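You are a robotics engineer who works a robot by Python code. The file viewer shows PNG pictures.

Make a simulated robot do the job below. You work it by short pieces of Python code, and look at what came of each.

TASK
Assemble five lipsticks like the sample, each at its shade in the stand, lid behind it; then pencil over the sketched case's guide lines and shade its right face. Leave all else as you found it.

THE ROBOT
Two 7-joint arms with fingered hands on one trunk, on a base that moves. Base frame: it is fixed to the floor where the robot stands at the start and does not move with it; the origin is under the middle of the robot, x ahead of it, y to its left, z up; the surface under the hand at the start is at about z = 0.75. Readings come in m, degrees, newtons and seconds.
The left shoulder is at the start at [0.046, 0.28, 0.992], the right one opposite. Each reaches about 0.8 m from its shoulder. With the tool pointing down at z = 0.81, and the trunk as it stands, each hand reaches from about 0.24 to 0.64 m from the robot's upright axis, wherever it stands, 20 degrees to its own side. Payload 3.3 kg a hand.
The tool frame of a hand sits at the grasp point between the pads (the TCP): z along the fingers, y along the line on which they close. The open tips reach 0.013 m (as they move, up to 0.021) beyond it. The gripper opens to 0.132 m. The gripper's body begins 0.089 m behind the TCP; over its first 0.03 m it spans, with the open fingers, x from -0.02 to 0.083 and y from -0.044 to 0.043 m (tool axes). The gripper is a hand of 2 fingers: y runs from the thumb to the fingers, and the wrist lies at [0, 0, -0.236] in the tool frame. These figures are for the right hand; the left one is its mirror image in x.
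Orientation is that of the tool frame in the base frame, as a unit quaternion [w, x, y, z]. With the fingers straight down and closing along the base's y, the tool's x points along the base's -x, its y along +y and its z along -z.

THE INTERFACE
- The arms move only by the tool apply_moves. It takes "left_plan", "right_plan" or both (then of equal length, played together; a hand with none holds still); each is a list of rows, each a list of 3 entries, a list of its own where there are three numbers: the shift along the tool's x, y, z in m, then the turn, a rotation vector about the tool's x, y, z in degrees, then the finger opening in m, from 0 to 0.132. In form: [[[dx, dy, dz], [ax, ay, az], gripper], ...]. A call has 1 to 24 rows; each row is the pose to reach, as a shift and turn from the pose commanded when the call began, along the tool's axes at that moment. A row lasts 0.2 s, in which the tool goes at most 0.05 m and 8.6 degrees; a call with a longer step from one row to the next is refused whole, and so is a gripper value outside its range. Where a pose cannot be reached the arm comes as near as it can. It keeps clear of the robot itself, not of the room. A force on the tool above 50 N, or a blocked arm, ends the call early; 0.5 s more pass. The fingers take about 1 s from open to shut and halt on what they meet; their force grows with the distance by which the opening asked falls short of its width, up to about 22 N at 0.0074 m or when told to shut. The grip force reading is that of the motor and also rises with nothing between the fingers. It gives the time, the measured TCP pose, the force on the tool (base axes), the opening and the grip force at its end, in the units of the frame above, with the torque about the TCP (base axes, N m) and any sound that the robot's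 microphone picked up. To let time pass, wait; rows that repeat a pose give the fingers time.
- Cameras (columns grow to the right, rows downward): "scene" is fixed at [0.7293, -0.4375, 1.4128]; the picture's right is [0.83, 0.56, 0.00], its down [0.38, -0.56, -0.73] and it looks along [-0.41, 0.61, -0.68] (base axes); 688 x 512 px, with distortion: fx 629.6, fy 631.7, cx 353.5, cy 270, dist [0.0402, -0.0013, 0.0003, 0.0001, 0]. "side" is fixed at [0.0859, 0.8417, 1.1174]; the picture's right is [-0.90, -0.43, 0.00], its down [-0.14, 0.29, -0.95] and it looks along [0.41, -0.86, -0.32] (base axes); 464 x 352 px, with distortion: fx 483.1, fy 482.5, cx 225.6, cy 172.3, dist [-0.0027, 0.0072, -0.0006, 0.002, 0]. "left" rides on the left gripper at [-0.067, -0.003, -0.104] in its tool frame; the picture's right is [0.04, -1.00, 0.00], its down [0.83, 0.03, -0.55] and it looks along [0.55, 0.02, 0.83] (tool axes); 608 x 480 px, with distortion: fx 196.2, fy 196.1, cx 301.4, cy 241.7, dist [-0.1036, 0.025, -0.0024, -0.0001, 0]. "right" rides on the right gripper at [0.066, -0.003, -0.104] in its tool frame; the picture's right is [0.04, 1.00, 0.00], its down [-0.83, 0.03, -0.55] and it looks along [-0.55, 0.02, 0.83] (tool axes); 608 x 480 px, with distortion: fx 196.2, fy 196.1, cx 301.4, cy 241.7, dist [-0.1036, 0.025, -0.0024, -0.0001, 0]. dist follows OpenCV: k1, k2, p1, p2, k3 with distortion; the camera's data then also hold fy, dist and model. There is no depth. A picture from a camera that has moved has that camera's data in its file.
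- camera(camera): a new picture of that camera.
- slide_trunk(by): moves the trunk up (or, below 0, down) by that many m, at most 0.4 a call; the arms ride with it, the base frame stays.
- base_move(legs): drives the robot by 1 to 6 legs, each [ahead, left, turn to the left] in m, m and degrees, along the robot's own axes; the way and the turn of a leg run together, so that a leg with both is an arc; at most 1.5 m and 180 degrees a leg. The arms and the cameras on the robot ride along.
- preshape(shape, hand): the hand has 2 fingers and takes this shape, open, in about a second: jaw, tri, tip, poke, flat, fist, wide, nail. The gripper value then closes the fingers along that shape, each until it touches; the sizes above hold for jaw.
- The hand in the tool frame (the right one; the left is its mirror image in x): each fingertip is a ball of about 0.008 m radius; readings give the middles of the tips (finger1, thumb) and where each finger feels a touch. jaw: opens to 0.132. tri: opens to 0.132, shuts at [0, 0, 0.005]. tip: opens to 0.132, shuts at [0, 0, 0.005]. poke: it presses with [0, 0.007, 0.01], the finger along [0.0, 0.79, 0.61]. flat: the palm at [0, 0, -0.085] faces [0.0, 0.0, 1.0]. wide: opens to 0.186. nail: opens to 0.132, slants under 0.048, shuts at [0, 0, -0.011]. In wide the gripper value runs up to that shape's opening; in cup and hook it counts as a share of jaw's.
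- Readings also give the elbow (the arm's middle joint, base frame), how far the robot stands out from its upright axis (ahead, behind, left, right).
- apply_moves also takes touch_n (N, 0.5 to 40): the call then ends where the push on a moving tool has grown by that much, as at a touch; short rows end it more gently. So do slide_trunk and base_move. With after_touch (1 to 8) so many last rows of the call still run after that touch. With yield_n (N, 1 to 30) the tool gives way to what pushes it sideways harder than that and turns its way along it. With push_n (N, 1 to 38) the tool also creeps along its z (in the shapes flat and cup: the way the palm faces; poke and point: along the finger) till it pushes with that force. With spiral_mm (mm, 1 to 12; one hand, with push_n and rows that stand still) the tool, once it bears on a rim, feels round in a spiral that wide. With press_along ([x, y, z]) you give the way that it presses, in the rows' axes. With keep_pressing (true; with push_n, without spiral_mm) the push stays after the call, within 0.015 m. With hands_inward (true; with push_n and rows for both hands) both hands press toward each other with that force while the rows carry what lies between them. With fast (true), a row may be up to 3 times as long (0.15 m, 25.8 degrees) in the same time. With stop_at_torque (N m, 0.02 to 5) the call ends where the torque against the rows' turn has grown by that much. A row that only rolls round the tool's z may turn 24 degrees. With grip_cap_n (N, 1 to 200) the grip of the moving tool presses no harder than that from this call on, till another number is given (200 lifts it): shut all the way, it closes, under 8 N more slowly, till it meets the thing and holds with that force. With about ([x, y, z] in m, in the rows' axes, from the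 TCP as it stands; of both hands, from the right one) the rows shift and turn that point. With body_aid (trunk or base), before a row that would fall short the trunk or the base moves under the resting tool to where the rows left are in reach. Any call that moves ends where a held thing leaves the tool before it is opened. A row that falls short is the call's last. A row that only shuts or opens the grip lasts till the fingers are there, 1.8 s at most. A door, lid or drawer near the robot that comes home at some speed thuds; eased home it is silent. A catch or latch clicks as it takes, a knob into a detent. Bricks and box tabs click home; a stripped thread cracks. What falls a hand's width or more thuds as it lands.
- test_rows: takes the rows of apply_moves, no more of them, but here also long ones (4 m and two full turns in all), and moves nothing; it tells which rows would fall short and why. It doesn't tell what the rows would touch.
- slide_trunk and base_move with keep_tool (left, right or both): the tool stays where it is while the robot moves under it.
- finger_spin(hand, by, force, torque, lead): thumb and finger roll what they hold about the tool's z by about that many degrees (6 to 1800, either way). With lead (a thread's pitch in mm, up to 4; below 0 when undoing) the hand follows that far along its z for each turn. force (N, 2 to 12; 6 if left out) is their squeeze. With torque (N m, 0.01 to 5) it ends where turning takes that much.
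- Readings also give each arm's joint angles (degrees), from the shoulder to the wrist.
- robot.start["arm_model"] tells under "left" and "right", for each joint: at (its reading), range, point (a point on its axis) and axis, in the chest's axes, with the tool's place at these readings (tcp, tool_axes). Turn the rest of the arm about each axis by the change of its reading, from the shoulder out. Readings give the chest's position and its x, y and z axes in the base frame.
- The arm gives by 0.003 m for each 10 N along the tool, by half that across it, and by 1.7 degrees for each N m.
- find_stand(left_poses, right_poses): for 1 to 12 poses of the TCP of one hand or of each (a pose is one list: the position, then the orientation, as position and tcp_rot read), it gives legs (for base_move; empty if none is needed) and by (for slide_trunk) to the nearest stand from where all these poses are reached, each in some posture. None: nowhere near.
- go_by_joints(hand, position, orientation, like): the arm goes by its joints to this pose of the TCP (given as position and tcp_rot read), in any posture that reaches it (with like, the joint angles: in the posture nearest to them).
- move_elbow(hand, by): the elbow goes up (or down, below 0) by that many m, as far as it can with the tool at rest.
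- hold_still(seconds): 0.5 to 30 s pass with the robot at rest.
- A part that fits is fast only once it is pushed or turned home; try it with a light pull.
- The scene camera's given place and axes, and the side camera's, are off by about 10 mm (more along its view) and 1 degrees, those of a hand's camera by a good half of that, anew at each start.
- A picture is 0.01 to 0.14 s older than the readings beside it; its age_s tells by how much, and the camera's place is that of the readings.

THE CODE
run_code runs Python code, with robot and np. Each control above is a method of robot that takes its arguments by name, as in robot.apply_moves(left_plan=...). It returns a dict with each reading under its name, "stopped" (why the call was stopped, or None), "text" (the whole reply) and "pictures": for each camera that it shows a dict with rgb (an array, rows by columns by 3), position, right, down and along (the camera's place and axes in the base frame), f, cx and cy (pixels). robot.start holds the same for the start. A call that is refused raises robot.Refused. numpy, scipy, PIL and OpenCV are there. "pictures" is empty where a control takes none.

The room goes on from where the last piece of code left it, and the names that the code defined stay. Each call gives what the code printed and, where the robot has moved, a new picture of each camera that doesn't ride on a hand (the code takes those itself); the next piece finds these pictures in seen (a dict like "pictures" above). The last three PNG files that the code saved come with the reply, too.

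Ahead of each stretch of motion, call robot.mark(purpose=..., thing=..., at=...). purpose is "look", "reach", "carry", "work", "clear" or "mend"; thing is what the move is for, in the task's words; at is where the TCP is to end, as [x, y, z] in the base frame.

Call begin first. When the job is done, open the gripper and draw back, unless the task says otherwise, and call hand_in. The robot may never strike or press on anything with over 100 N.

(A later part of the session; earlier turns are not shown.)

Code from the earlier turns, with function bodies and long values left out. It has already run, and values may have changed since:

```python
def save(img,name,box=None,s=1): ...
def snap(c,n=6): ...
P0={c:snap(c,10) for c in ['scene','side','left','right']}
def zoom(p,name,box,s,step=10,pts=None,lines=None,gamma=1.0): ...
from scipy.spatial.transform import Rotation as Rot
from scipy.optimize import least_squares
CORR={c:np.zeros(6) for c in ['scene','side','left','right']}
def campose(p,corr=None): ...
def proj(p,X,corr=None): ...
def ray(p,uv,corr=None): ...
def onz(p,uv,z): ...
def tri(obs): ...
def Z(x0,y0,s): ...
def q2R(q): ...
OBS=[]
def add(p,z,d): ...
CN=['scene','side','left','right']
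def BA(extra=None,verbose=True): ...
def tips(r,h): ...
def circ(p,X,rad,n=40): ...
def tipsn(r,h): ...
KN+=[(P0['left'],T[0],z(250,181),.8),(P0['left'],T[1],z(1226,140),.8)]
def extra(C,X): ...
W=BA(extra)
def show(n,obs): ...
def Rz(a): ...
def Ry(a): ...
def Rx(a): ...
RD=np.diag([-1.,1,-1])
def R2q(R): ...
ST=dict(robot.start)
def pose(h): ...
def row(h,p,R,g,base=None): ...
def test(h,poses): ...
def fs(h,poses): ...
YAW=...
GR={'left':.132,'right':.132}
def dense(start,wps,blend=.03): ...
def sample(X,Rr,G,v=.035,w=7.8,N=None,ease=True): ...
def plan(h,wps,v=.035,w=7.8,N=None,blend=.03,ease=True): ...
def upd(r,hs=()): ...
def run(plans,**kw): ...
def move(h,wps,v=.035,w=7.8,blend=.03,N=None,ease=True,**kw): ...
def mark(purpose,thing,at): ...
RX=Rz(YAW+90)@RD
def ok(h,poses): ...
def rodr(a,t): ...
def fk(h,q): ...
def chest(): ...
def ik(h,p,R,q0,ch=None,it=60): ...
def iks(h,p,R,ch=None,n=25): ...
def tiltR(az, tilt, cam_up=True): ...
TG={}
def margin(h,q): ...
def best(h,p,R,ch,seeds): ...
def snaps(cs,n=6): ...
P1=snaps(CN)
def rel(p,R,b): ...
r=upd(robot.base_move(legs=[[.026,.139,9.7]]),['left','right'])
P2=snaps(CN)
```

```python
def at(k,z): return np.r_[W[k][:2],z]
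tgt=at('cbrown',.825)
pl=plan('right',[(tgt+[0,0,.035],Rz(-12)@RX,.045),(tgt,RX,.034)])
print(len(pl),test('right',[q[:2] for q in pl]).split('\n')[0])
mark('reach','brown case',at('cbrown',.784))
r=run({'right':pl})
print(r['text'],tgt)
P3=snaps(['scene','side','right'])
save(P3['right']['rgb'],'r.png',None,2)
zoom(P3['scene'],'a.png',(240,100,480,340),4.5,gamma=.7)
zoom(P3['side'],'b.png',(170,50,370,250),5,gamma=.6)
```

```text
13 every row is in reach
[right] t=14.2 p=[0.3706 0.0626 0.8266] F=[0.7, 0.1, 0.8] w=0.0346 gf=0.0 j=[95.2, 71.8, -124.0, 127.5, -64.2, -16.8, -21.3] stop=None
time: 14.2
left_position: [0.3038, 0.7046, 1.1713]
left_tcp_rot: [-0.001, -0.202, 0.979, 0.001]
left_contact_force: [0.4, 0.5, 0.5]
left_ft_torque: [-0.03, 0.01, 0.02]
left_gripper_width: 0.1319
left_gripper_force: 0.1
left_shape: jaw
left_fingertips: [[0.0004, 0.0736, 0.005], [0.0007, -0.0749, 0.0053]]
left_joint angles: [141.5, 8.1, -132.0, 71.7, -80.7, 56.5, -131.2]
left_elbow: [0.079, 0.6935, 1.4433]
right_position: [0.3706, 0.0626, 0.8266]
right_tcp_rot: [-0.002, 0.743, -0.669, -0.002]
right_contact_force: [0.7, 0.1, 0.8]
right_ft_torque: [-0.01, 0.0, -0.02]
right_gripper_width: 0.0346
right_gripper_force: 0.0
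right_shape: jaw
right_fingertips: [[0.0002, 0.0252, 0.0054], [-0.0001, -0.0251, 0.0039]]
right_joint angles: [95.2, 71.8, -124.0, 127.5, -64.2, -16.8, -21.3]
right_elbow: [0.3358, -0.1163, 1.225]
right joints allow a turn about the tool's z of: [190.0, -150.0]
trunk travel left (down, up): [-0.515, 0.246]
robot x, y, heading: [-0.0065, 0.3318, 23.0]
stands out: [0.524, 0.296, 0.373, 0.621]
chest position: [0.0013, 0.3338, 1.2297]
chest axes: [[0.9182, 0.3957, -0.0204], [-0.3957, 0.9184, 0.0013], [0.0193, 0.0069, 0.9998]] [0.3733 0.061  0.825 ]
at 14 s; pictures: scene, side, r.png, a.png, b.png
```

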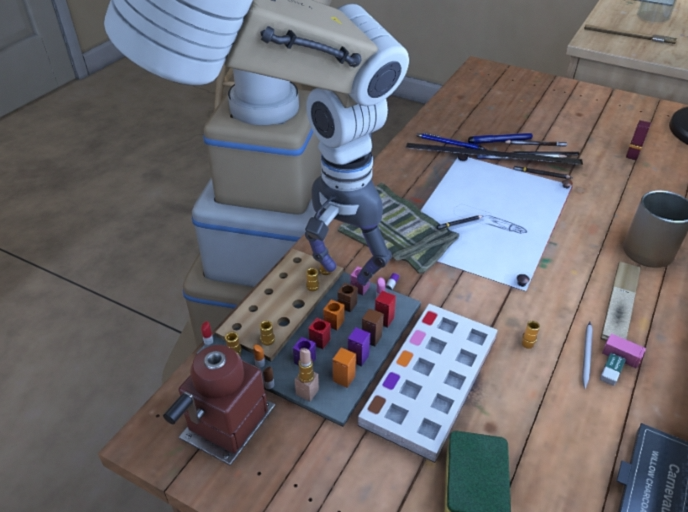

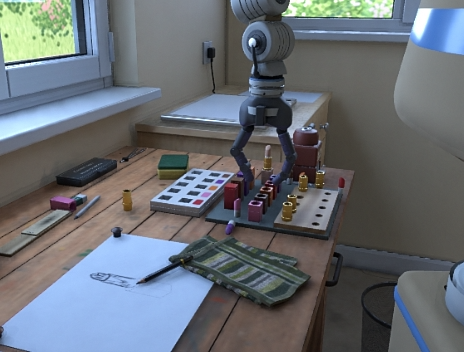

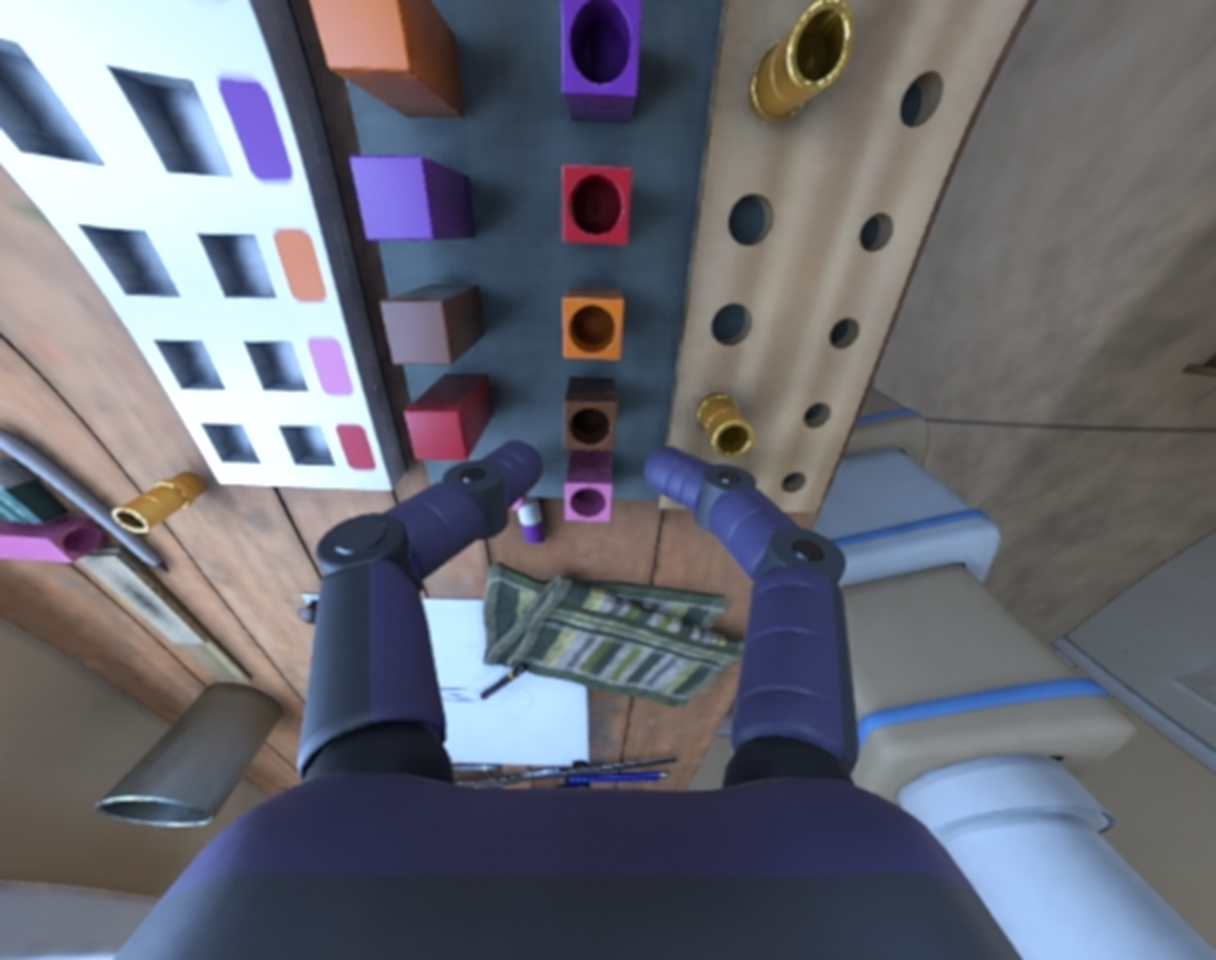

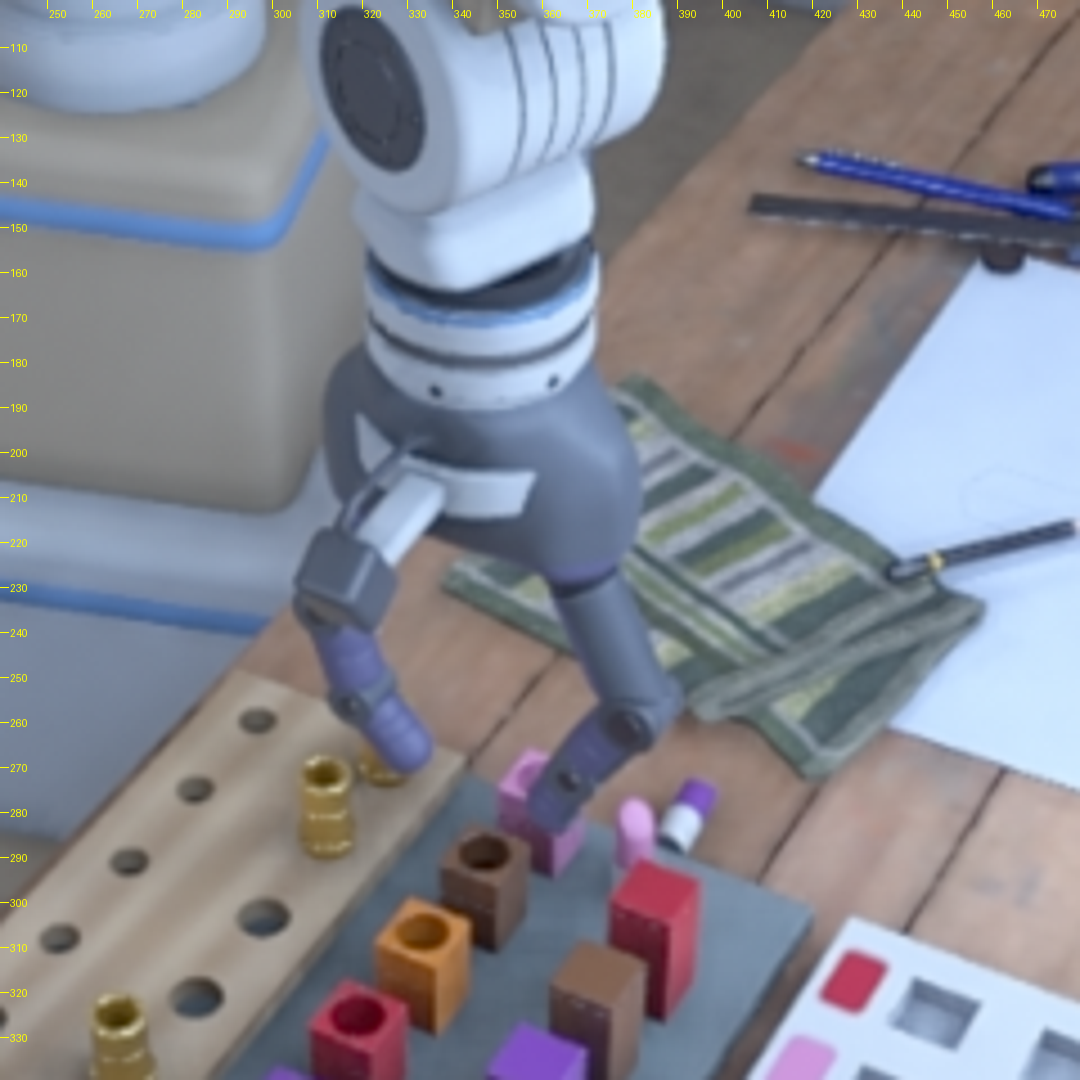

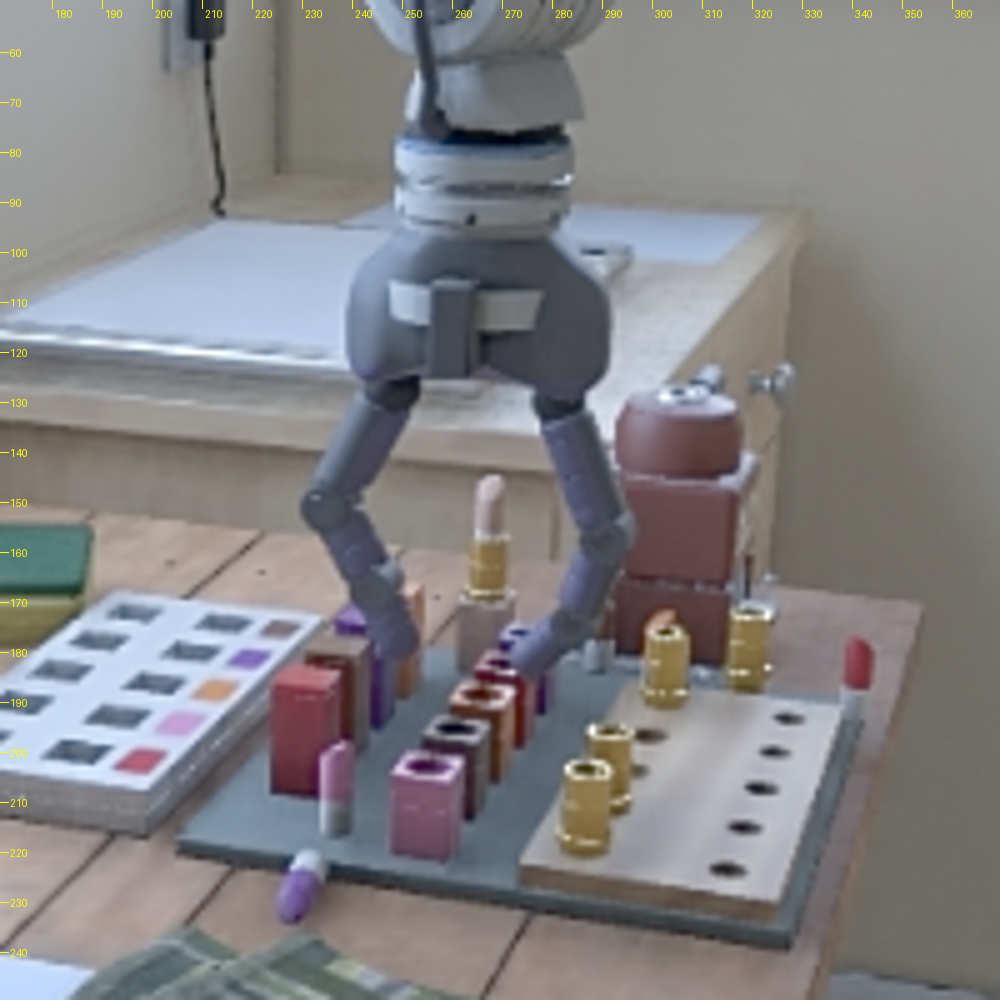

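```python
from scipy.ndimage import map_coordinates
def edges(p,X,T,sr=3.,pol=0,wcol=None):
    uv=proj(p,X); t=proj(p,X+T*1e-4)-uv; t/=np.linalg.norm(t,axis=1)[:,None]+1e-12; n=np.c_[t[:,1],-t[:,0]]
    s=np.arange(-sr-1,sr+1.01,.25); img=p['f32']
    Q=uv[:,None,:]+s[None,:,None]*n[:,None,:]
    I=np.stack([map_coordinates(img[:,:,c],[Q[...,1],Q[...,0]],order=1,mode='nearest') for c in range(3)],-1)
    D=I[:,8:]-I[:,:-8]; D=I[:,6:-2]-I[:,2:-6]; ss=s[4:-4]
    g=np.linalg.norm(D,axis=2) if wcol is None else np.abs(D@np.array(wcol))
    gw=g*np.exp(-.5*(ss/(sr*.9))**2)
    k=gw.argmax(1); off=np.zeros(len(X)); st=np.zeros(len(X))
    for i in range(len(X)):
        j=k[i]
        while 0<j<len(ss)-1 and max(g[i,j-1],g[i,j+1])>g[i,j]: j+= 1 if g[i,j+1]>g[i,j-1] else -1
        if j==0 or j==len(ss)-1: continue
        a=max(0,j-4); b=min(len(ss),j+5); w=np.clip(g[i,a:b]-.6*g[i,j],0,None)
        off[i]=(w*ss[a:b]).sum()/(w.sum()+1e-9); st[i]=g[i,j]
    H,Wd=img.shape[:2]; inside=(uv[:,0]>3)&(uv[:,0]<Wd-4)&(uv[:,1]>3)&(uv[:,1]<H-4)
    return uv+n*off[:,None],n,st*inside
def sq(c,a,yaw,n=7,R=None,sides=(0,1,2,3),fr=.7):
    R=Rz(yaw) if R is None else R; X=[];T=[]
    for k in sides:
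        M=R@Rz(90*k)
        for s in np.linspace(-fr,fr,n): X.append(c+M@np.array([a/2,s*a/2,0])); T.append(M[:,1])
    return np.array(X),np.array(T)
def ci(c,dia,n=28,R=np.eye(3),th=None):
    th=np.linspace(0,2*np.pi,n,endpoint=False) if th is None else th
    return c+dia/2*(np.outer(np.cos(th),R[:,0])+np.outer(np.sin(th),R[:,1])),np.outer(-np.sin(th),R[:,0])+np.outer(np.cos(th),R[:,1])
def fitm(ps,model,x0,sig,srs=(3,2,1.5),minst=4,ret=False):
    x0=np.array(x0,float); sig=np.array(sig,float); x=x0.copy()
    for sr in srs:
        M=[]
        for p in ps:
            X,T=model(x,p); q,n,st=edges(p,X,T,sr); M.append((p,q,n,np.clip((st-minst)/10,0,1)))
        def res(y):
            xx=x0+y*sig; return np.concatenate([((proj(p,model(xx,p)[0])-q)*n).sum(1)*w/.3 for p,q,n,w in M]+[y])
        s=least_squares(res,(x-x0)/sig,loss='cauchy',f_scale=1.5); x=x0+s.x*sig
    r=s.fun[:-len(x)]*.3; w=np.concatenate([m[3] for m in M]); good=((np.abs(r)<.5)&(w>.3)).mean()
    return x,good
def fit_sq(p,c,a,yaw,srs=(3,2,1.5)):
    x,g=fitm([p],lambda x,p:sq(np.array([x[0],x[1],c[2]]),x[2],x[3]),[c[0],c[1],a,yaw],[.003,.003,.001,5],srs); return np.array([x[0],x[1],c[2]]),x[2],x[3],g
def fit_ci(p,c,dia,srs=(3,2,1.5)):
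    x,g=fitm([p],lambda x,p:ci(np.array([x[0],x[1],c[2]]),x[2]),[c[0],c[1],dia],[.003,.003,.001],srs); return np.array([x[0],x[1],c[2]]),x[2],g
def sql(p,c,a,yaw,R=None):
    R=Rz(yaw) if R is None else R
    return proj(p,np.array([c+R@Rz(90*k)@np.array([a/2,a/2,0]) for k in range(5)]))
def cil(p,c,dia,R=np.eye(3)): return proj(p,ci(c,dia,th=np.linspace(0,2*np.pi,41),R=R)[0])
COL=['red','pink','orange','purple','brown']
def overlay(p):
    L=[]
    for k in W:
        if k[0] in 'FB': L.append(sql(p,W[k],.0224,YAW))
        elif k[0] in 'cl': L.append(sql(p,W[k],.0202,YAW))
        elif k[0]=='h': L.append(cil(p,W[k],.012))
        elif k[0] in 'Hs': L.append(cil(p,W[k],.015))
    return L
zoom(P3['right'],'a.png',(0,0,520,290),2.7,lines=overlay(P3['right']),gamma=.8)
zoom(P2['right'],'b.png',(160,0,400,270),4.5,lines=overlay(P2['right']),gamma=.8)
```

```text
at 14 s; pictures: a.png, b.png
```

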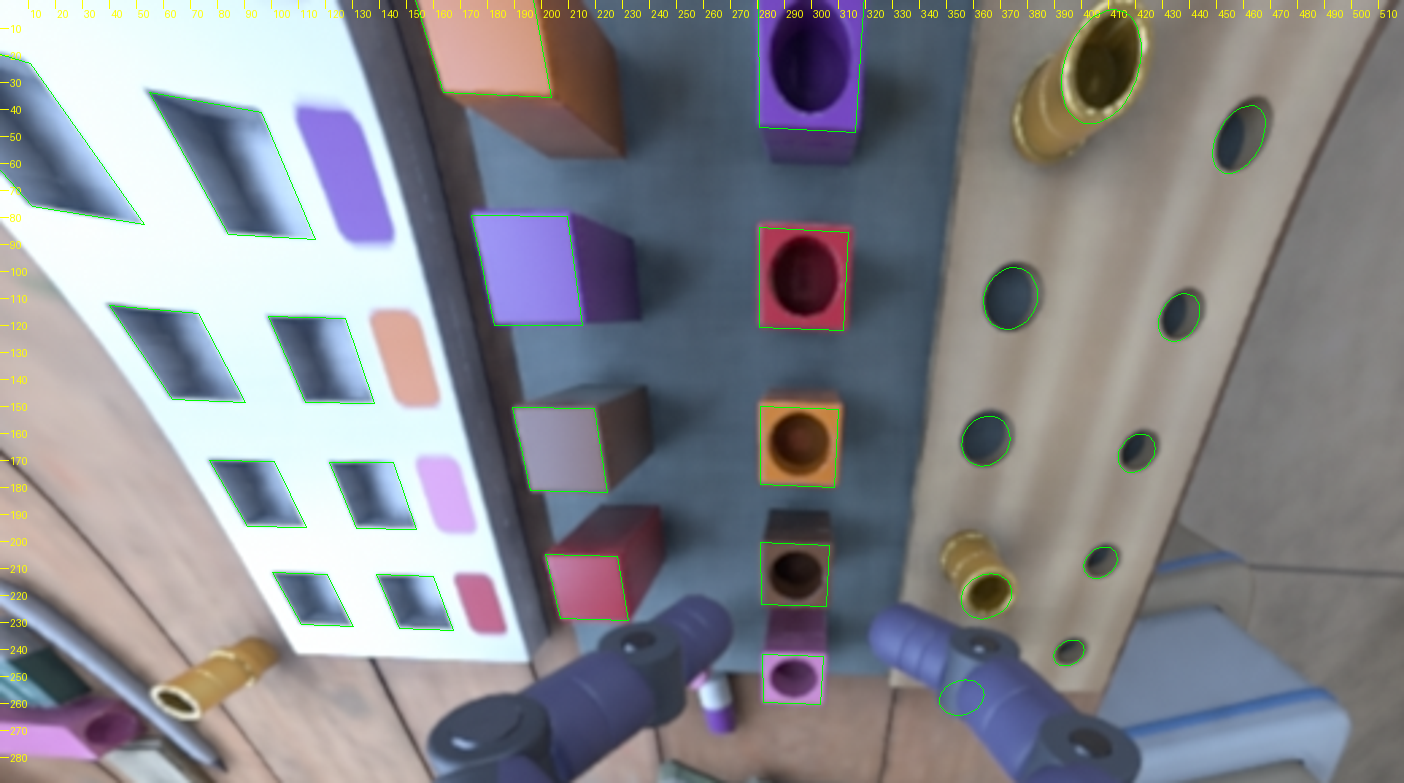

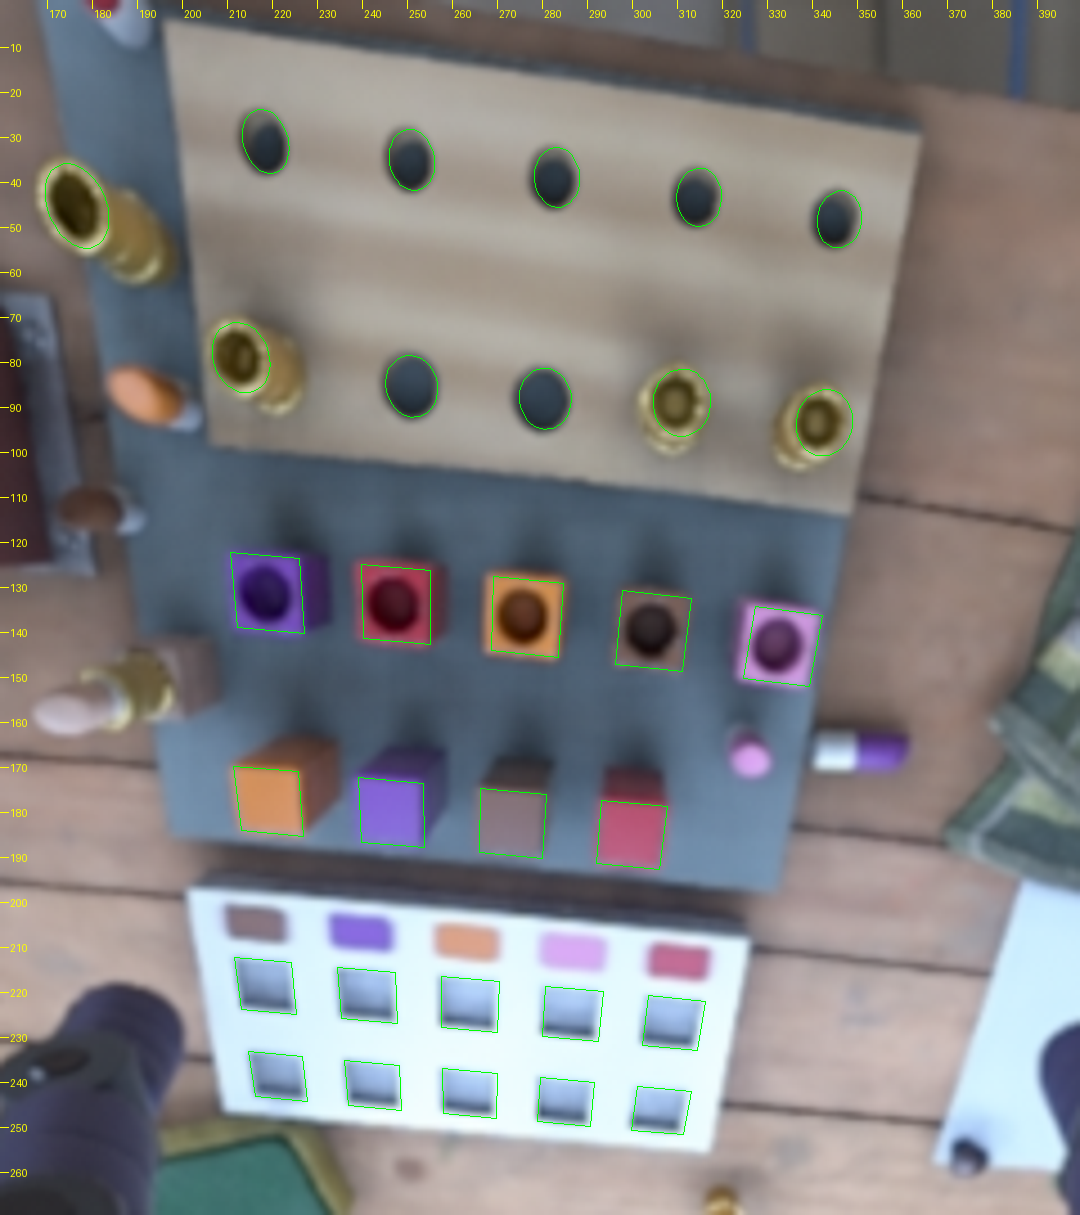

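```python
for p in P0.values(): p['st']=dict(robot.start)
def collect(p,keys=None,thr=.85):
    out={}
    for k in (keys or W):
        if k[0] not in 'FBclhH': continue
        R,t=campose(p)
        if ((W[k]-t)@R)[2]<.05: continue
        uv=proj(p,W[k])[0]; H,Wd=p['rgb'].shape[:2]
        if not(14<uv[0]<Wd-14 and 14<uv[1]<H-14): continue
        if k[0] in 'FB': c,a,y,g=fit_sq(p,W[k],.0224,YAW,(2,1.5)); okk=abs(a-.0224)<.0015
        elif k[0]=='l': c,a,y,g=fit_sq(p,W[k],.0205,YAW,(2,1.5)); okk=abs(a-.0205)<.0015
        elif k[0]=='c': c,a,g=fit_ci(p,W[k],.0145,(2,1.5)); okk=abs(a-.0145)<.0015
        else: c,a,g=fit_ci(p,W[k],.012 if k[0]=='h' else .015,(2,1.5)); okk=True
        if okk and g>thr and np.linalg.norm(c-W[k])<.003: out[k]=proj(p,c)[0]
    return out
OB2=[]
for p in [P0['scene'],P0['left'],P0['right'],P1['left'],P2['right'],P3['right']]:
    o=collect(p); OB2.append((p,o)); print(p['name'],len(o),list(o))
OB2.append((P0['side'],{k:uv for p,k,uv in OBS if p is P0['side'] and k[0] in 'FBch'}))
man={}
for p,k,uv in OBS:
    if k[0] in 'sp': man.setdefault(id(p),{})[k]=uv
for p,o in OB2: o.update(man.get(id(p),{}))
def BA2(useKN=True):
    names=sorted({k for p,o in OB2 for k in o}); idx={k:i for i,k in enumerate(names)}
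    X0=np.array([W[k] for k in names]); hp=[i for i,(p,o) in enumerate(OB2) if p['name'] in('left','right')]
    def unpack(x):
        C={c:x[6*i:6*i+6] for i,c in enumerate(CN)}; N=x[24:24+6*len(hp)].reshape(-1,6); return C,N,x[24+6*len(hp):].reshape(-1,3)
    def res(x):
        C,N,X=unpack(x); r=[]
        for i,(p,o) in enumerate(OB2):
            c=C[p['name']]+(N[hp.index(i)] if i in hp else 0)
            r.append(((proj(p,X[[idx[k] for k in o]],c)-np.array(list(o.values())))/.2).ravel())
        for c in CN:
            k=1 if c in('scene','side') else .55
            r.append(C[c][:3]/(.007*k)); r.append(C[c][3:]/(np.radians(.7)*k))
        r.append((N[:,:3]/.0004).ravel()); r.append((N[:,3:]/np.radians(.12)).ravel())
        for p,Xk,uv,sg in KN: r.append((proj(p,Xk,C[p['name']])[0]-uv)/(sg*1.3))
        for g in ['FB','hH','c','l']:
            zz=np.array([X[idx[k]][2] for k in names if k[0] in g]); r.append((zz-zz.mean())/.0002)
        r.append((X-X0).ravel()/.02)
        return np.concatenate(r)
    s=least_squares(res,np.r_[np.concatenate([CORR[c] for c in CN]),np.zeros(6*len(hp)),X0.ravel()],loss='soft_l1',x_scale=.001)
    C,N,X=unpack(s.x)
    for c in CN: CORR[c]=C[c]; print(c,C[c][:3]*1000,np.degrees(C[c][3:]))
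    for i,(p,o) in enumerate(OB2):
        c=C[p['name']]+(N[hp.index(i)] if i in hp else 0)
        e=proj(p,X[[idx[k] for k in o]],c)-np.array(list(o.values())); print(p['name'],round(np.sqrt((e**2).mean()),2),(N[hp.index(i)][:3]*1000).round(2) if i in hp else '',np.degrees(N[hp.index(i)][3:]).round(2) if i in hp else '')
    for k in names: W[k]=X[idx[k]]
BA2()
for k in W: print(k,W[k],(Rz(-YAW)@W[k])[:2])
for k in ['cred','corange','cbrown','cpink','lpurple','lbrown','lred','Fpurple','Forange','Fpink']:
    print(k,fit_sq(P3['right'],W[k],.0205 if k[0]!='F' else .0224,YAW)[1:],fit_ci(P3['right'],W[k],.0145)[1:] if k[0]=='c' else '')
print(P3['right']['position'],P3['right']['right'],P3['right']['along'],ST['right_position'],ST['right_tcp_rot'])
```

```text
scene 24 ['Bbrown', 'Borange', 'Bpink', 'Bpurple', 'Bred', 'Fbrown', 'Forange', 'Fpink', 'Fpurple', 'Fred', 'H2', 'H3', 'cbrown', 'corange', 'cpink', 'cred', 'h0', 'h1', 'h2', 'h3', 'h4', 'lbrown', 'lorange', 'lred']
left 17 ['Borange', 'Bpink', 'Bpurple', 'Bred', 'Fbrown', 'Forange', 'Fpink', 'Fpurple', 'Fred', 'corange', 'cpink', 'cpurple', 'cred', 'h0', 'h1', 'h4', 'lred']
right 22 ['Bbrown', 'Borange', 'Bpurple', 'Fbrown', 'Forange', 'Fpurple', 'H2', 'H3', 'cbrown', 'corange', 'cpink', 'cpurple', 'cred', 'h0', 'h1', 'h2', 'h3', 'h4', 'lbrown', 'lorange', 'lpurple', 'lred']
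left 21 ['Borange', 'Bpink', 'Bred', 'Forange', 'Fpink', 'Fpurple', 'Fred', 'H2', 'H3', 'cbrown', 'corange', 'cpink', 'cpurple', 'cred', 'h0', 'h1', 'h2', 'h3', 'h4', 'lbrown', 'lred']
right 24 ['Bbrown', 'Borange', 'Bpink', 'Bpurple', 'Bred', 'Fbrown', 'Forange', 'Fpink', 'Fpurple', 'Fred', 'H2', 'H3', 'cbrown', 'corange', 'cpink', 'cpurple', 'cred', 'h0', 'h1', 'h2', 'h3', 'h4', 'lorange', 'lred']
right 19 ['Borange', 'Bpink', 'Bred', 'Forange', 'Fpink', 'Fpurple', 'Fred', 'H2', 'H3', 'cbrown', 'cpink', 'h0', 'h1', 'h2', 'h3', 'h4', 'lbrown', 'lpurple', 'lred']
scene [-9.0857 10.1599  5.4508] [-0.3937  0.2525 -0.8919]
side [6.6168 1.8946 6.9572] [-0.1028  0.3038 -0.5468]
left [ 0.1712  6.3664 -1.7137] [-0.0146 -0.0449  0.0097]
right [ 2.3352  0.6116 -2.9449] [ 0.4762  0.361  -0.0434]
scene 0.1  
left 0.15 [ 0.33 -0.11  0.3 ] [-0.04  0.   -0.05]
right 0.15 [ 0.34 -0.13  0.09] [ 0.01  0.01 -0.03]
left 0.09 [-0.02  0.07 -0.8 ] [0.06 0.07 0.02]
right 0.08 [ 0.11  0.1  -0.58] [-0.02  0.1  -0.  ]
right 0.06 [-0.22  0.04  0.12] [ 0.05 -0.02  0.05]
side 0.14  
Bbrown [ 0.5699 -0.0541  0.769 ] [ 0.5606 -0.1159]
Borange [0.5611 0.0252 0.769 ] [ 0.5605 -0.0361]
Bpink [0.5567 0.0648 0.7691] [0.5604 0.0037]
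Bpurple [ 0.5655 -0.0145  0.769 ] [ 0.5605 -0.0761]
Bred [0.5523 0.1045 0.7691] [0.5604 0.0437]
Fbrown [ 0.5282 -0.0588  0.7691] [ 0.5186 -0.116 ]
Forange [0.5194 0.0205 0.769 ] [ 0.5185 -0.0362]
Fpink [0.515  0.0602 0.7691] [0.5185 0.0037]
Fpurple [ 0.5237 -0.0191  0.7691] [ 0.5185 -0.076 ]
Fred [0.5106 0.0998 0.7691] [0.5185 0.0436]
H2 [0.321  0.0166 0.7664] [ 0.3209 -0.0185]
H3 [ 0.3251 -0.021   0.7664] [ 0.3208 -0.0563]
SfM [ 0.5926 -0.0771  0.7679] [ 0.5807 -0.1412]
SfP [0.5693 0.1328 0.7676] [0.5804 0.07  ]
SnM [ 0.4931 -0.0879  0.7678] [ 0.4806 -0.1412]
SnP [0.4698 0.1218 0.7678] [0.4803 0.0699]
TfM [ 0.479  -0.0993  0.7531] [ 0.4654 -0.1509]
TfP [0.4538 0.1305 0.7546] [0.4653 0.0802]
cbrown [0.3735 0.0604 0.7893] [0.3778 0.0193]
corange [0.3776 0.0228 0.7892] [ 0.3779 -0.0185]
cpink [0.3692 0.0982 0.7892] [0.3777 0.0573]
cpurple [ 0.386  -0.0525  0.7892] [ 0.3779 -0.0943]
cred [ 0.3818 -0.0149  0.7892] [ 0.3779 -0.0564]
h0 [0.2631 0.0864 0.7664] [0.2709 0.0572]
h1 [0.2673 0.0487 0.7664] [0.271  0.0193]
h2 [0.2715 0.0111 0.7664] [ 0.2711 -0.0185]
h3 [ 0.2757 -0.0265  0.7664] [ 0.2712 -0.0564]
h4 [ 0.2798 -0.0641  0.7664] [ 0.2712 -0.0943]
lbrown [0.435  0.0291 0.8023] [ 0.4356 -0.0185]
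lorange [ 0.4433 -0.0461  0.8024] [ 0.4357 -0.0941]
lpurple [ 0.4391 -0.0083  0.8023] [ 0.4356 -0.0561]
lred [0.431  0.0666 0.8023] [0.4357 0.0193]
pap [0.5664 0.2408 0.7522] [0.5892 0.1776]
s0 [0.3127 0.0921 0.7963] [0.3208 0.0575]
s1 [0.3168 0.0546 0.7964] [0.3209 0.0197]
s4 [ 0.3299 -0.0586  0.7963] [ 0.3216 -0.0942]
sT [ 0.307  -0.0986  0.7957] [ 0.2944 -0.1315]
cred (np.float64(0.021115138681702773), np.float64(6.2686034717108265), np.float64(1.0)) (np.float64(0.01597037394773227), np.float64(0.9285714285714286))
corange (np.float64(0.02110159890421146), np.float64(6.214990622792015), np.float64(1.0)) (np.float64(0.016155713594896023), np.float64(1.0))
cbrown (np.float64(0.021027438216333922), np.float64(7.692785861951968), np.float64(0.75)) (np.float64(0.015829843161990074), np.float64(1.0))
cpink (np.float64(0.021254358489715772), np.float64(6.021480558760525), np.float64(1.0)) (np.float64(0.015842247291055895), np.float64(1.0))
lpurple (np.float64(0.020028507682923812), np.float64(6.740497225129751), np.float64(0.8928571428571429)) 
lbrown (np.float64(0.020159991658366513), np.float64(6.847705983002792), np.float64(0.8928571428571429)) 
lred (np.float64(0.020398602655201666), np.float64(6.961323151827005), np.float64(1.0)) 
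Fpurple (np.float64(0.022433403236135435), np.float64(6.161331079389299), np.float64(1.0)) 
Forange (np.float64(0.022275993364338286), np.float64(6.311105379679407), np.float64(1.0)) 
Fpink (np.float64(0.022179022284431846), np.float64(6.388646308406317), np.float64(0.9642857142857143)) 
[ 0.3803 -0.0057  0.9311] [-0.9892 -0.147  -0.0021] [-0.0802  0.5519 -0.8301] [0.3706, 0.0626, 0.8266] [-0.002, 0.743, -0.669, -0.002]
at 14 s; pictures: none, as the robot has not moved
```

```python
def BA2():
    names=sorted({k for p,o in OB2 for k in o}); idx={k:i for i,k in enumerate(names)}
    X0=np.array([W[k] for k in names]); hp=[i for i,(p,o) in enumerate(OB2) if p['name'] in('left','right')]
    def unpack(x):
        C={c:x[6*i:6*i+6] for i,c in enumerate(CN)}; N=x[24:24+6*len(hp)].reshape(-1,6); return C,N,x[24+6*len(hp):].reshape(-1,3)
    def res(x):
        C,N,X=unpack(x); r=[]
        for i,(p,o) in enumerate(OB2):
            c=C[p['name']]+(N[hp.index(i)] if i in hp else 0)
            r.append(((proj(p,X[[idx[k] for k in o]],c)-np.array(list(o.values())))/.2).ravel())
        for c in CN:
            k=1 if c in('scene','side') else .55
            r.append(C[c][:3]/(.007*k)); r.append(C[c][3:]/(np.radians(.7)*k))
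        r.append((N[:,:3]/.0005).ravel()); r.append((N[:,3:]/np.radians(.12)).ravel())
        for p,Xk,uv,sg in KN: r.append((proj(p,Xk,C[p['name']])[0]-uv)/(sg*1.3))
        for g in ['FB','hH','c','l']:
            zz=np.array([X[idx[k]][2] for k in names if k[0] in g]); r.append((zz-zz.mean())/.0002)
        D=lambda a,b:np.linalg.norm(X[idx[a]]-X[idx[b]])
        r.append(np.array([D('Fred','Fbrown')-.16,D('Bred','Bbrown')-.16,D('h0','h4')-.152,D('cpink','cpurple')-.152])/.0001)
        r.append((X-X0).ravel()/.02)
        return np.concatenate(r)
    s=least_squares(res,np.r_[np.concatenate([CORR[c] for c in CN]),np.zeros(6*len(hp)),X0.ravel()],loss='soft_l1',x_scale=.001)
    C,N,X=unpack(s.x)
    for c in CN: CORR[c]=C[c]; print(c,C[c][:3]*1000,np.degrees(C[c][3:]))
    for i,(p,o) in enumerate(OB2):
        c=C[p['name']]+(N[hp.index(i)] if i in hp else 0)
        if i in hp: p['dc']=N[hp.index(i)].copy()
        e=proj(p,X[[idx[k] for k in o]],c)-np.array(list(o.values())); print(p['name'],round(np.sqrt((e**2).mean()),2),(N[hp.index(i)][:3]*1000).round(2) if i in hp else '',np.degrees(N[hp.index(i)][3:]).round(2) if i in hp else '')
    for k in names: W[k]=X[idx[k]]
BA2()
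def campose(p,corr=None):
    c=CORR[p['name']]+p.get('dc',0) if corr is None else corr
    if '_R' not in p:
        R=np.array([p['right'],p['down'],p['along']]).T; Uu,S,Vt=np.linalg.svd(R); p['_R']=Uu@Vt
    R=p['_R']; return R@Rot.from_rotvec(c[3:]).as_matrix(),np.array(p['position'])+R@c[:3]
MOUNT={}
for h,ps in dict(right=[P0['right'],P1['right'],P2['right'],P3['right']],left=[P0['left'],P1['left'],P2['left']]).items():
    Rs=[];ts=[]
    for p in ps:
        R,t=campose(p,np.zeros(6)); Rt=q2R(p['st'][h+'_tcp_rot']); Rs.append(Rt.T@R); ts.append(Rt.T@(t-p['st'][h+'_position']))
    MOUNT[h]=(Rot.from_matrix(Rs).mean().as_matrix(),np.mean(ts,0)); print(h,np.array(ts))
def tcp_of(p):
    h=p['name']; R,t=campose(p); Rm,tm=MOUNT[h]; c=CORR[h]
    Rm2=Rm@Rot.from_rotvec(c[3:]).as_matrix(); tm2=tm+Rm@c[:3]
    Rt=R@Rm2.T; return t-Rt@tm2,Rt
for k in ['Fred','Fbrown','Bred','cbrown','lred','h0','s0','sT','pap']: print(k,W[k])
YAW=float(np.degrees(np.arctan2(-(W['Fred']-W['Fbrown']+W['Bred']-W['Bbrown'])[0],(W['Fred']-W['Fbrown']+W['Bred']-W['Bbrown'])[1]))); print(YAW)
U=Rz(YAW)[:,0]; V=Rz(YAW)[:,1]; RX=Rz(YAW+90)@RD
print(tcp_of(P3['right']))
p=P3['right']; pt,Rt=tcp_of(p)
T=pt+np.array(ST['right_fingertips'])@Rt.T
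zoom(p,'a.png',(200,170,400,290),6.5,lines=overlay(p)+[circ(p,t,.008) for t in T],gamma=.7)
zoom(P3['side'],'b.png',(220,120,310,200),12,lines=[circ(P3['side'],t,.008) for t in T],gamma=.6)
zoom(P3['scene'],'c.png',(300,220,400,310),10,lines=[circ(P3['scene'],t,.008) for t in T],gamma=.6)
```

```text
scene [-8.6333 10.2212  3.963 ] [-0.4048  0.2306 -0.9076]
side [6.7033 2.4789 4.7766] [-0.1008  0.2816 -0.5526]
left [-0.3568  6.3045 -1.6902] [-0.025  -0.0214 -0.0116]
right [ 2.213   0.6144 -2.8912] [ 0.4808  0.3856 -0.0567]
scene 0.1  
left 0.15 [ 0.23 -0.19  0.21] [-0.02 -0.01 -0.06]
right 0.15 [ 0.22 -0.12 -0.05] [ 0.01 -0.   -0.04]
left 0.08 [-0.04  0.12 -1.61] [0.04 0.04 0.02]
right 0.08 [ 0.26  0.17 -0.75] [-0.02  0.12  0.01]
right 0.06 [-0.19 -0.03  0.31] [ 0.05 -0.02  0.05]
side 0.14  
right [[ 0.0668 -0.0027 -0.1046]
 [ 0.0673 -0.0039 -0.1046]
 [ 0.0667 -0.0029 -0.1036]
 [ 0.0683 -0.0025 -0.1049]]
left [[-0.0677 -0.0037 -0.106 ]
 [-0.0671 -0.0036 -0.1045]
 [-0.0666 -0.0041 -0.106 ]]
Fred [0.5109 0.1002 0.7684]
Fbrown [ 0.5286 -0.0588  0.7684]
Bred [0.5527 0.105  0.7684]
cbrown [0.3735 0.0606 0.7887]
lred [0.4311 0.0669 0.8017]
h0 [0.2628 0.0867 0.7657]
s0 [0.3125 0.0924 0.7957]
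sT [ 0.3069 -0.0988  0.7951]
pap [0.5667 0.2415 0.7515]
6.342121106069197
(array([0.3705, 0.0617, 0.8268]), array([[ 0.1057, -0.9944,  0.0012],
       [-0.9944, -0.1056,  0.0058],
       [-0.0056, -0.0018, -1.    ]]))
at 14 s; pictures: a.png, b.png, c.png
```

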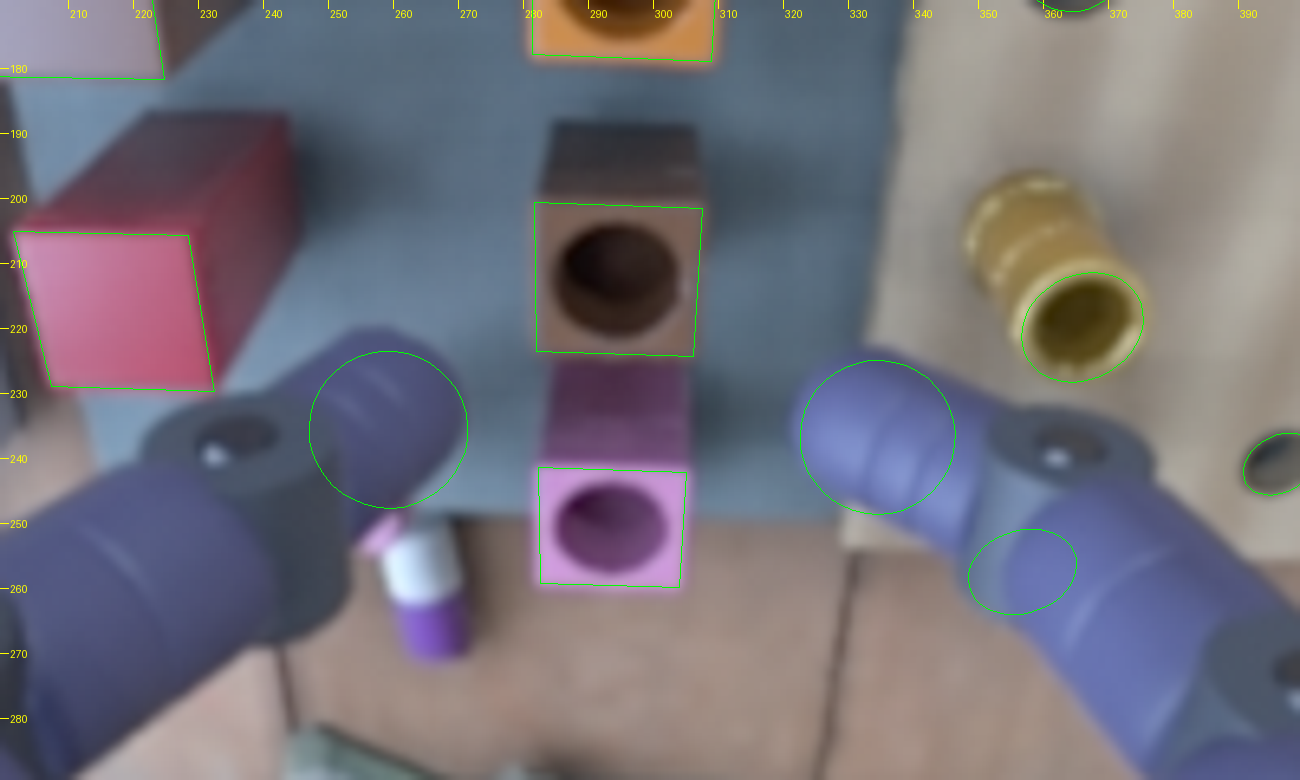

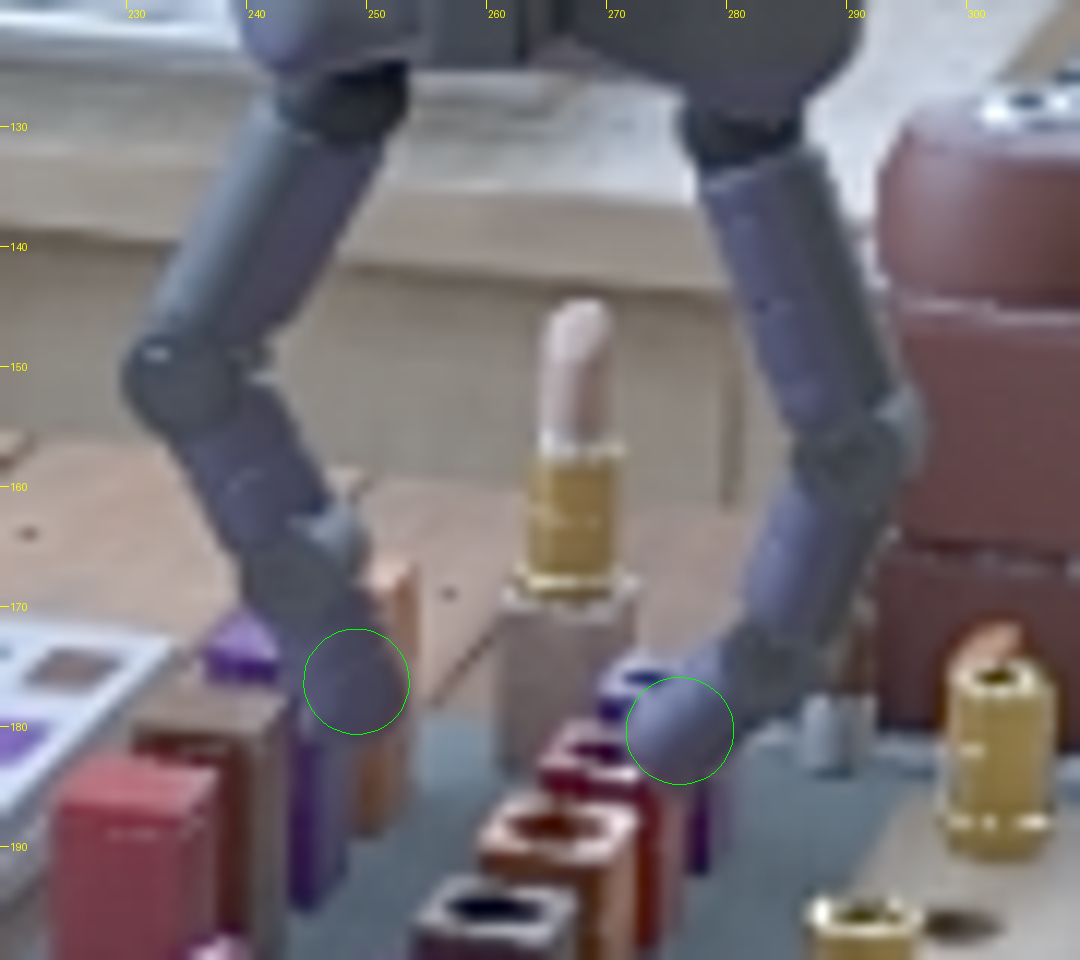

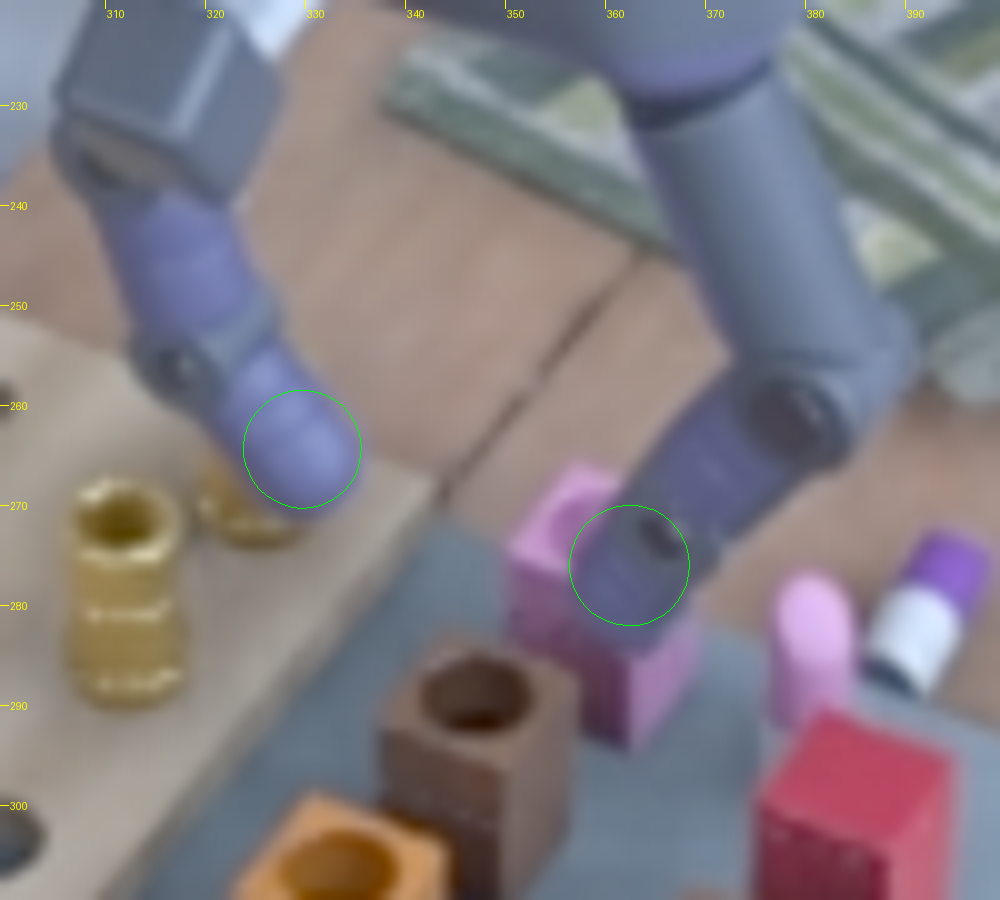

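```python
MOUNT['right']=(MOUNT['right'][0],np.array([.0663,-.0028,-.1043]))
BEL={h:(np.array(ST[h+'_position']),q2R(ST[h+'_tcp_rot'])) for h in['left','right']}
def pose(h='right'): return BEL[h][0].copy(),BEL[h][1].copy()
def rd(h='right'): return np.array(ST[h+'_position']),q2R(ST[h+'_tcp_rot'])
def run(plans,**kw):
    hs=list(plans); n=len(plans[hs[0]]); r=None
    k=int(np.ceil(n/24)); cuts=np.linspace(0,n,k+1).round().astype(int)
    for a,b in zip(cuts[:-1],cuts[1:]):
        args={h+'_plan':[row(h,*q[:3]) for q in plans[h][a:b]] for h in hs}
        r=robot.apply_moves(**args,**kw); upd(r)
        for h in hs:
            q=plans[h][b-1]; GR[h]=q[2]; p,R=rd(h); e=(p-q[0])*1000; er=np.degrees(Rot.from_matrix(R@q[1].T).as_rotvec())
            print(f"[{h}] t={r['time']} p={p} err={e.round(1)} er={er.round(1)} F={r[h+'_contact_force']} w={r[h+'_gripper_width']} gf={r[h+'_gripper_force']} j={np.round(r[h+'_joint angles']).astype(int).tolist()} stop={r['stopped']}")
            if r['stopped'] or 'push_n' in kw or 'yield_n' in kw or np.abs(e).max()>4: BEL[h]=(p,R)
            else: BEL[h]=(np.array(q[0]),q[1])
        if r['stopped']: break
    return r
def grip(g,h='right',n=1,**kw):
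    p,R=pose(h); return run({h:[(p,R,g)]*n},**kw)
BEL['right']=tcp_of(P3['right'])
tgt=at('cbrown',.7875)
mark('reach','brown case',tgt)
r=move('right',[(tgt+[0,0,.022],RX,.027),(tgt,RX,.027)],v=.015,blend=.01)
P4=snaps(['scene','side','right'])
def localize(p,keys=None,verbose=True,thr=.85):
    p['dc']=np.zeros(6)
    for it in range(2):
        o=collect(p,keys or LM,thr); X=np.array([W[k] for k in o]); uv=np.array(list(o.values()))
        if len(o)==0: print('no landmarks'); return tcp_of(p)
        f=lambda y:np.r_[((proj(p,X,CORR[p['name']]+y)-uv)/.15).ravel(),y[:3]/.0006,y[3:]/np.radians(.12)]
        s=least_squares(f,p['dc'],loss='soft_l1',x_scale=.001); p['dc']=s.x
    pt,Rt=tcp_of(p)
    if verbose: print('loc',len(o),'rms',np.sqrt(((proj(p,X)-uv)**2).mean()).round(2),'dc',(s.x[:3]*1000).round(1),np.degrees(s.x[3:]).round(2),'tcp',pt,'vs belief',((pt-BEL[p['name']][0])*1000).round(1),np.degrees(Rot.from_matrix(Rt@BEL[p['name']][1].T).as_rotvec()).round(2))
    return pt,Rt
LM=[k for k in W if k[0] in 'FBhHcl']
pt,Rt=localize(P4['right'])
zoom(P4['right'],'a.png',(200,150,400,290),6,lines=overlay(P4['right']),gamma=.7)
zoom(P4['side'],'b.png',(210,140,310,230),11,gamma=.6)
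```

```text
[right] t=15.4 p=[0.3741 0.0603 0.7858] err=[ 0.6 -0.3 -1.7] er=[-0.2  0.1  0.3] F=[0.2, -1.1, -0.1] w=0.026 gf=0.0 j=[87, 68, -125, 120, -56, -20, -27] stop=None
loc 11 rms 0.07 dc [ 0.8 -0.1 -0. ] [ 0.07 -0.01  0.05] tcp [0.3747 0.0603 0.786 ] vs belief [ 1.2 -0.3 -1.5] [-0.16  0.12  0.26]
at 15 s; pictures: scene, side, a.png, b.png
```

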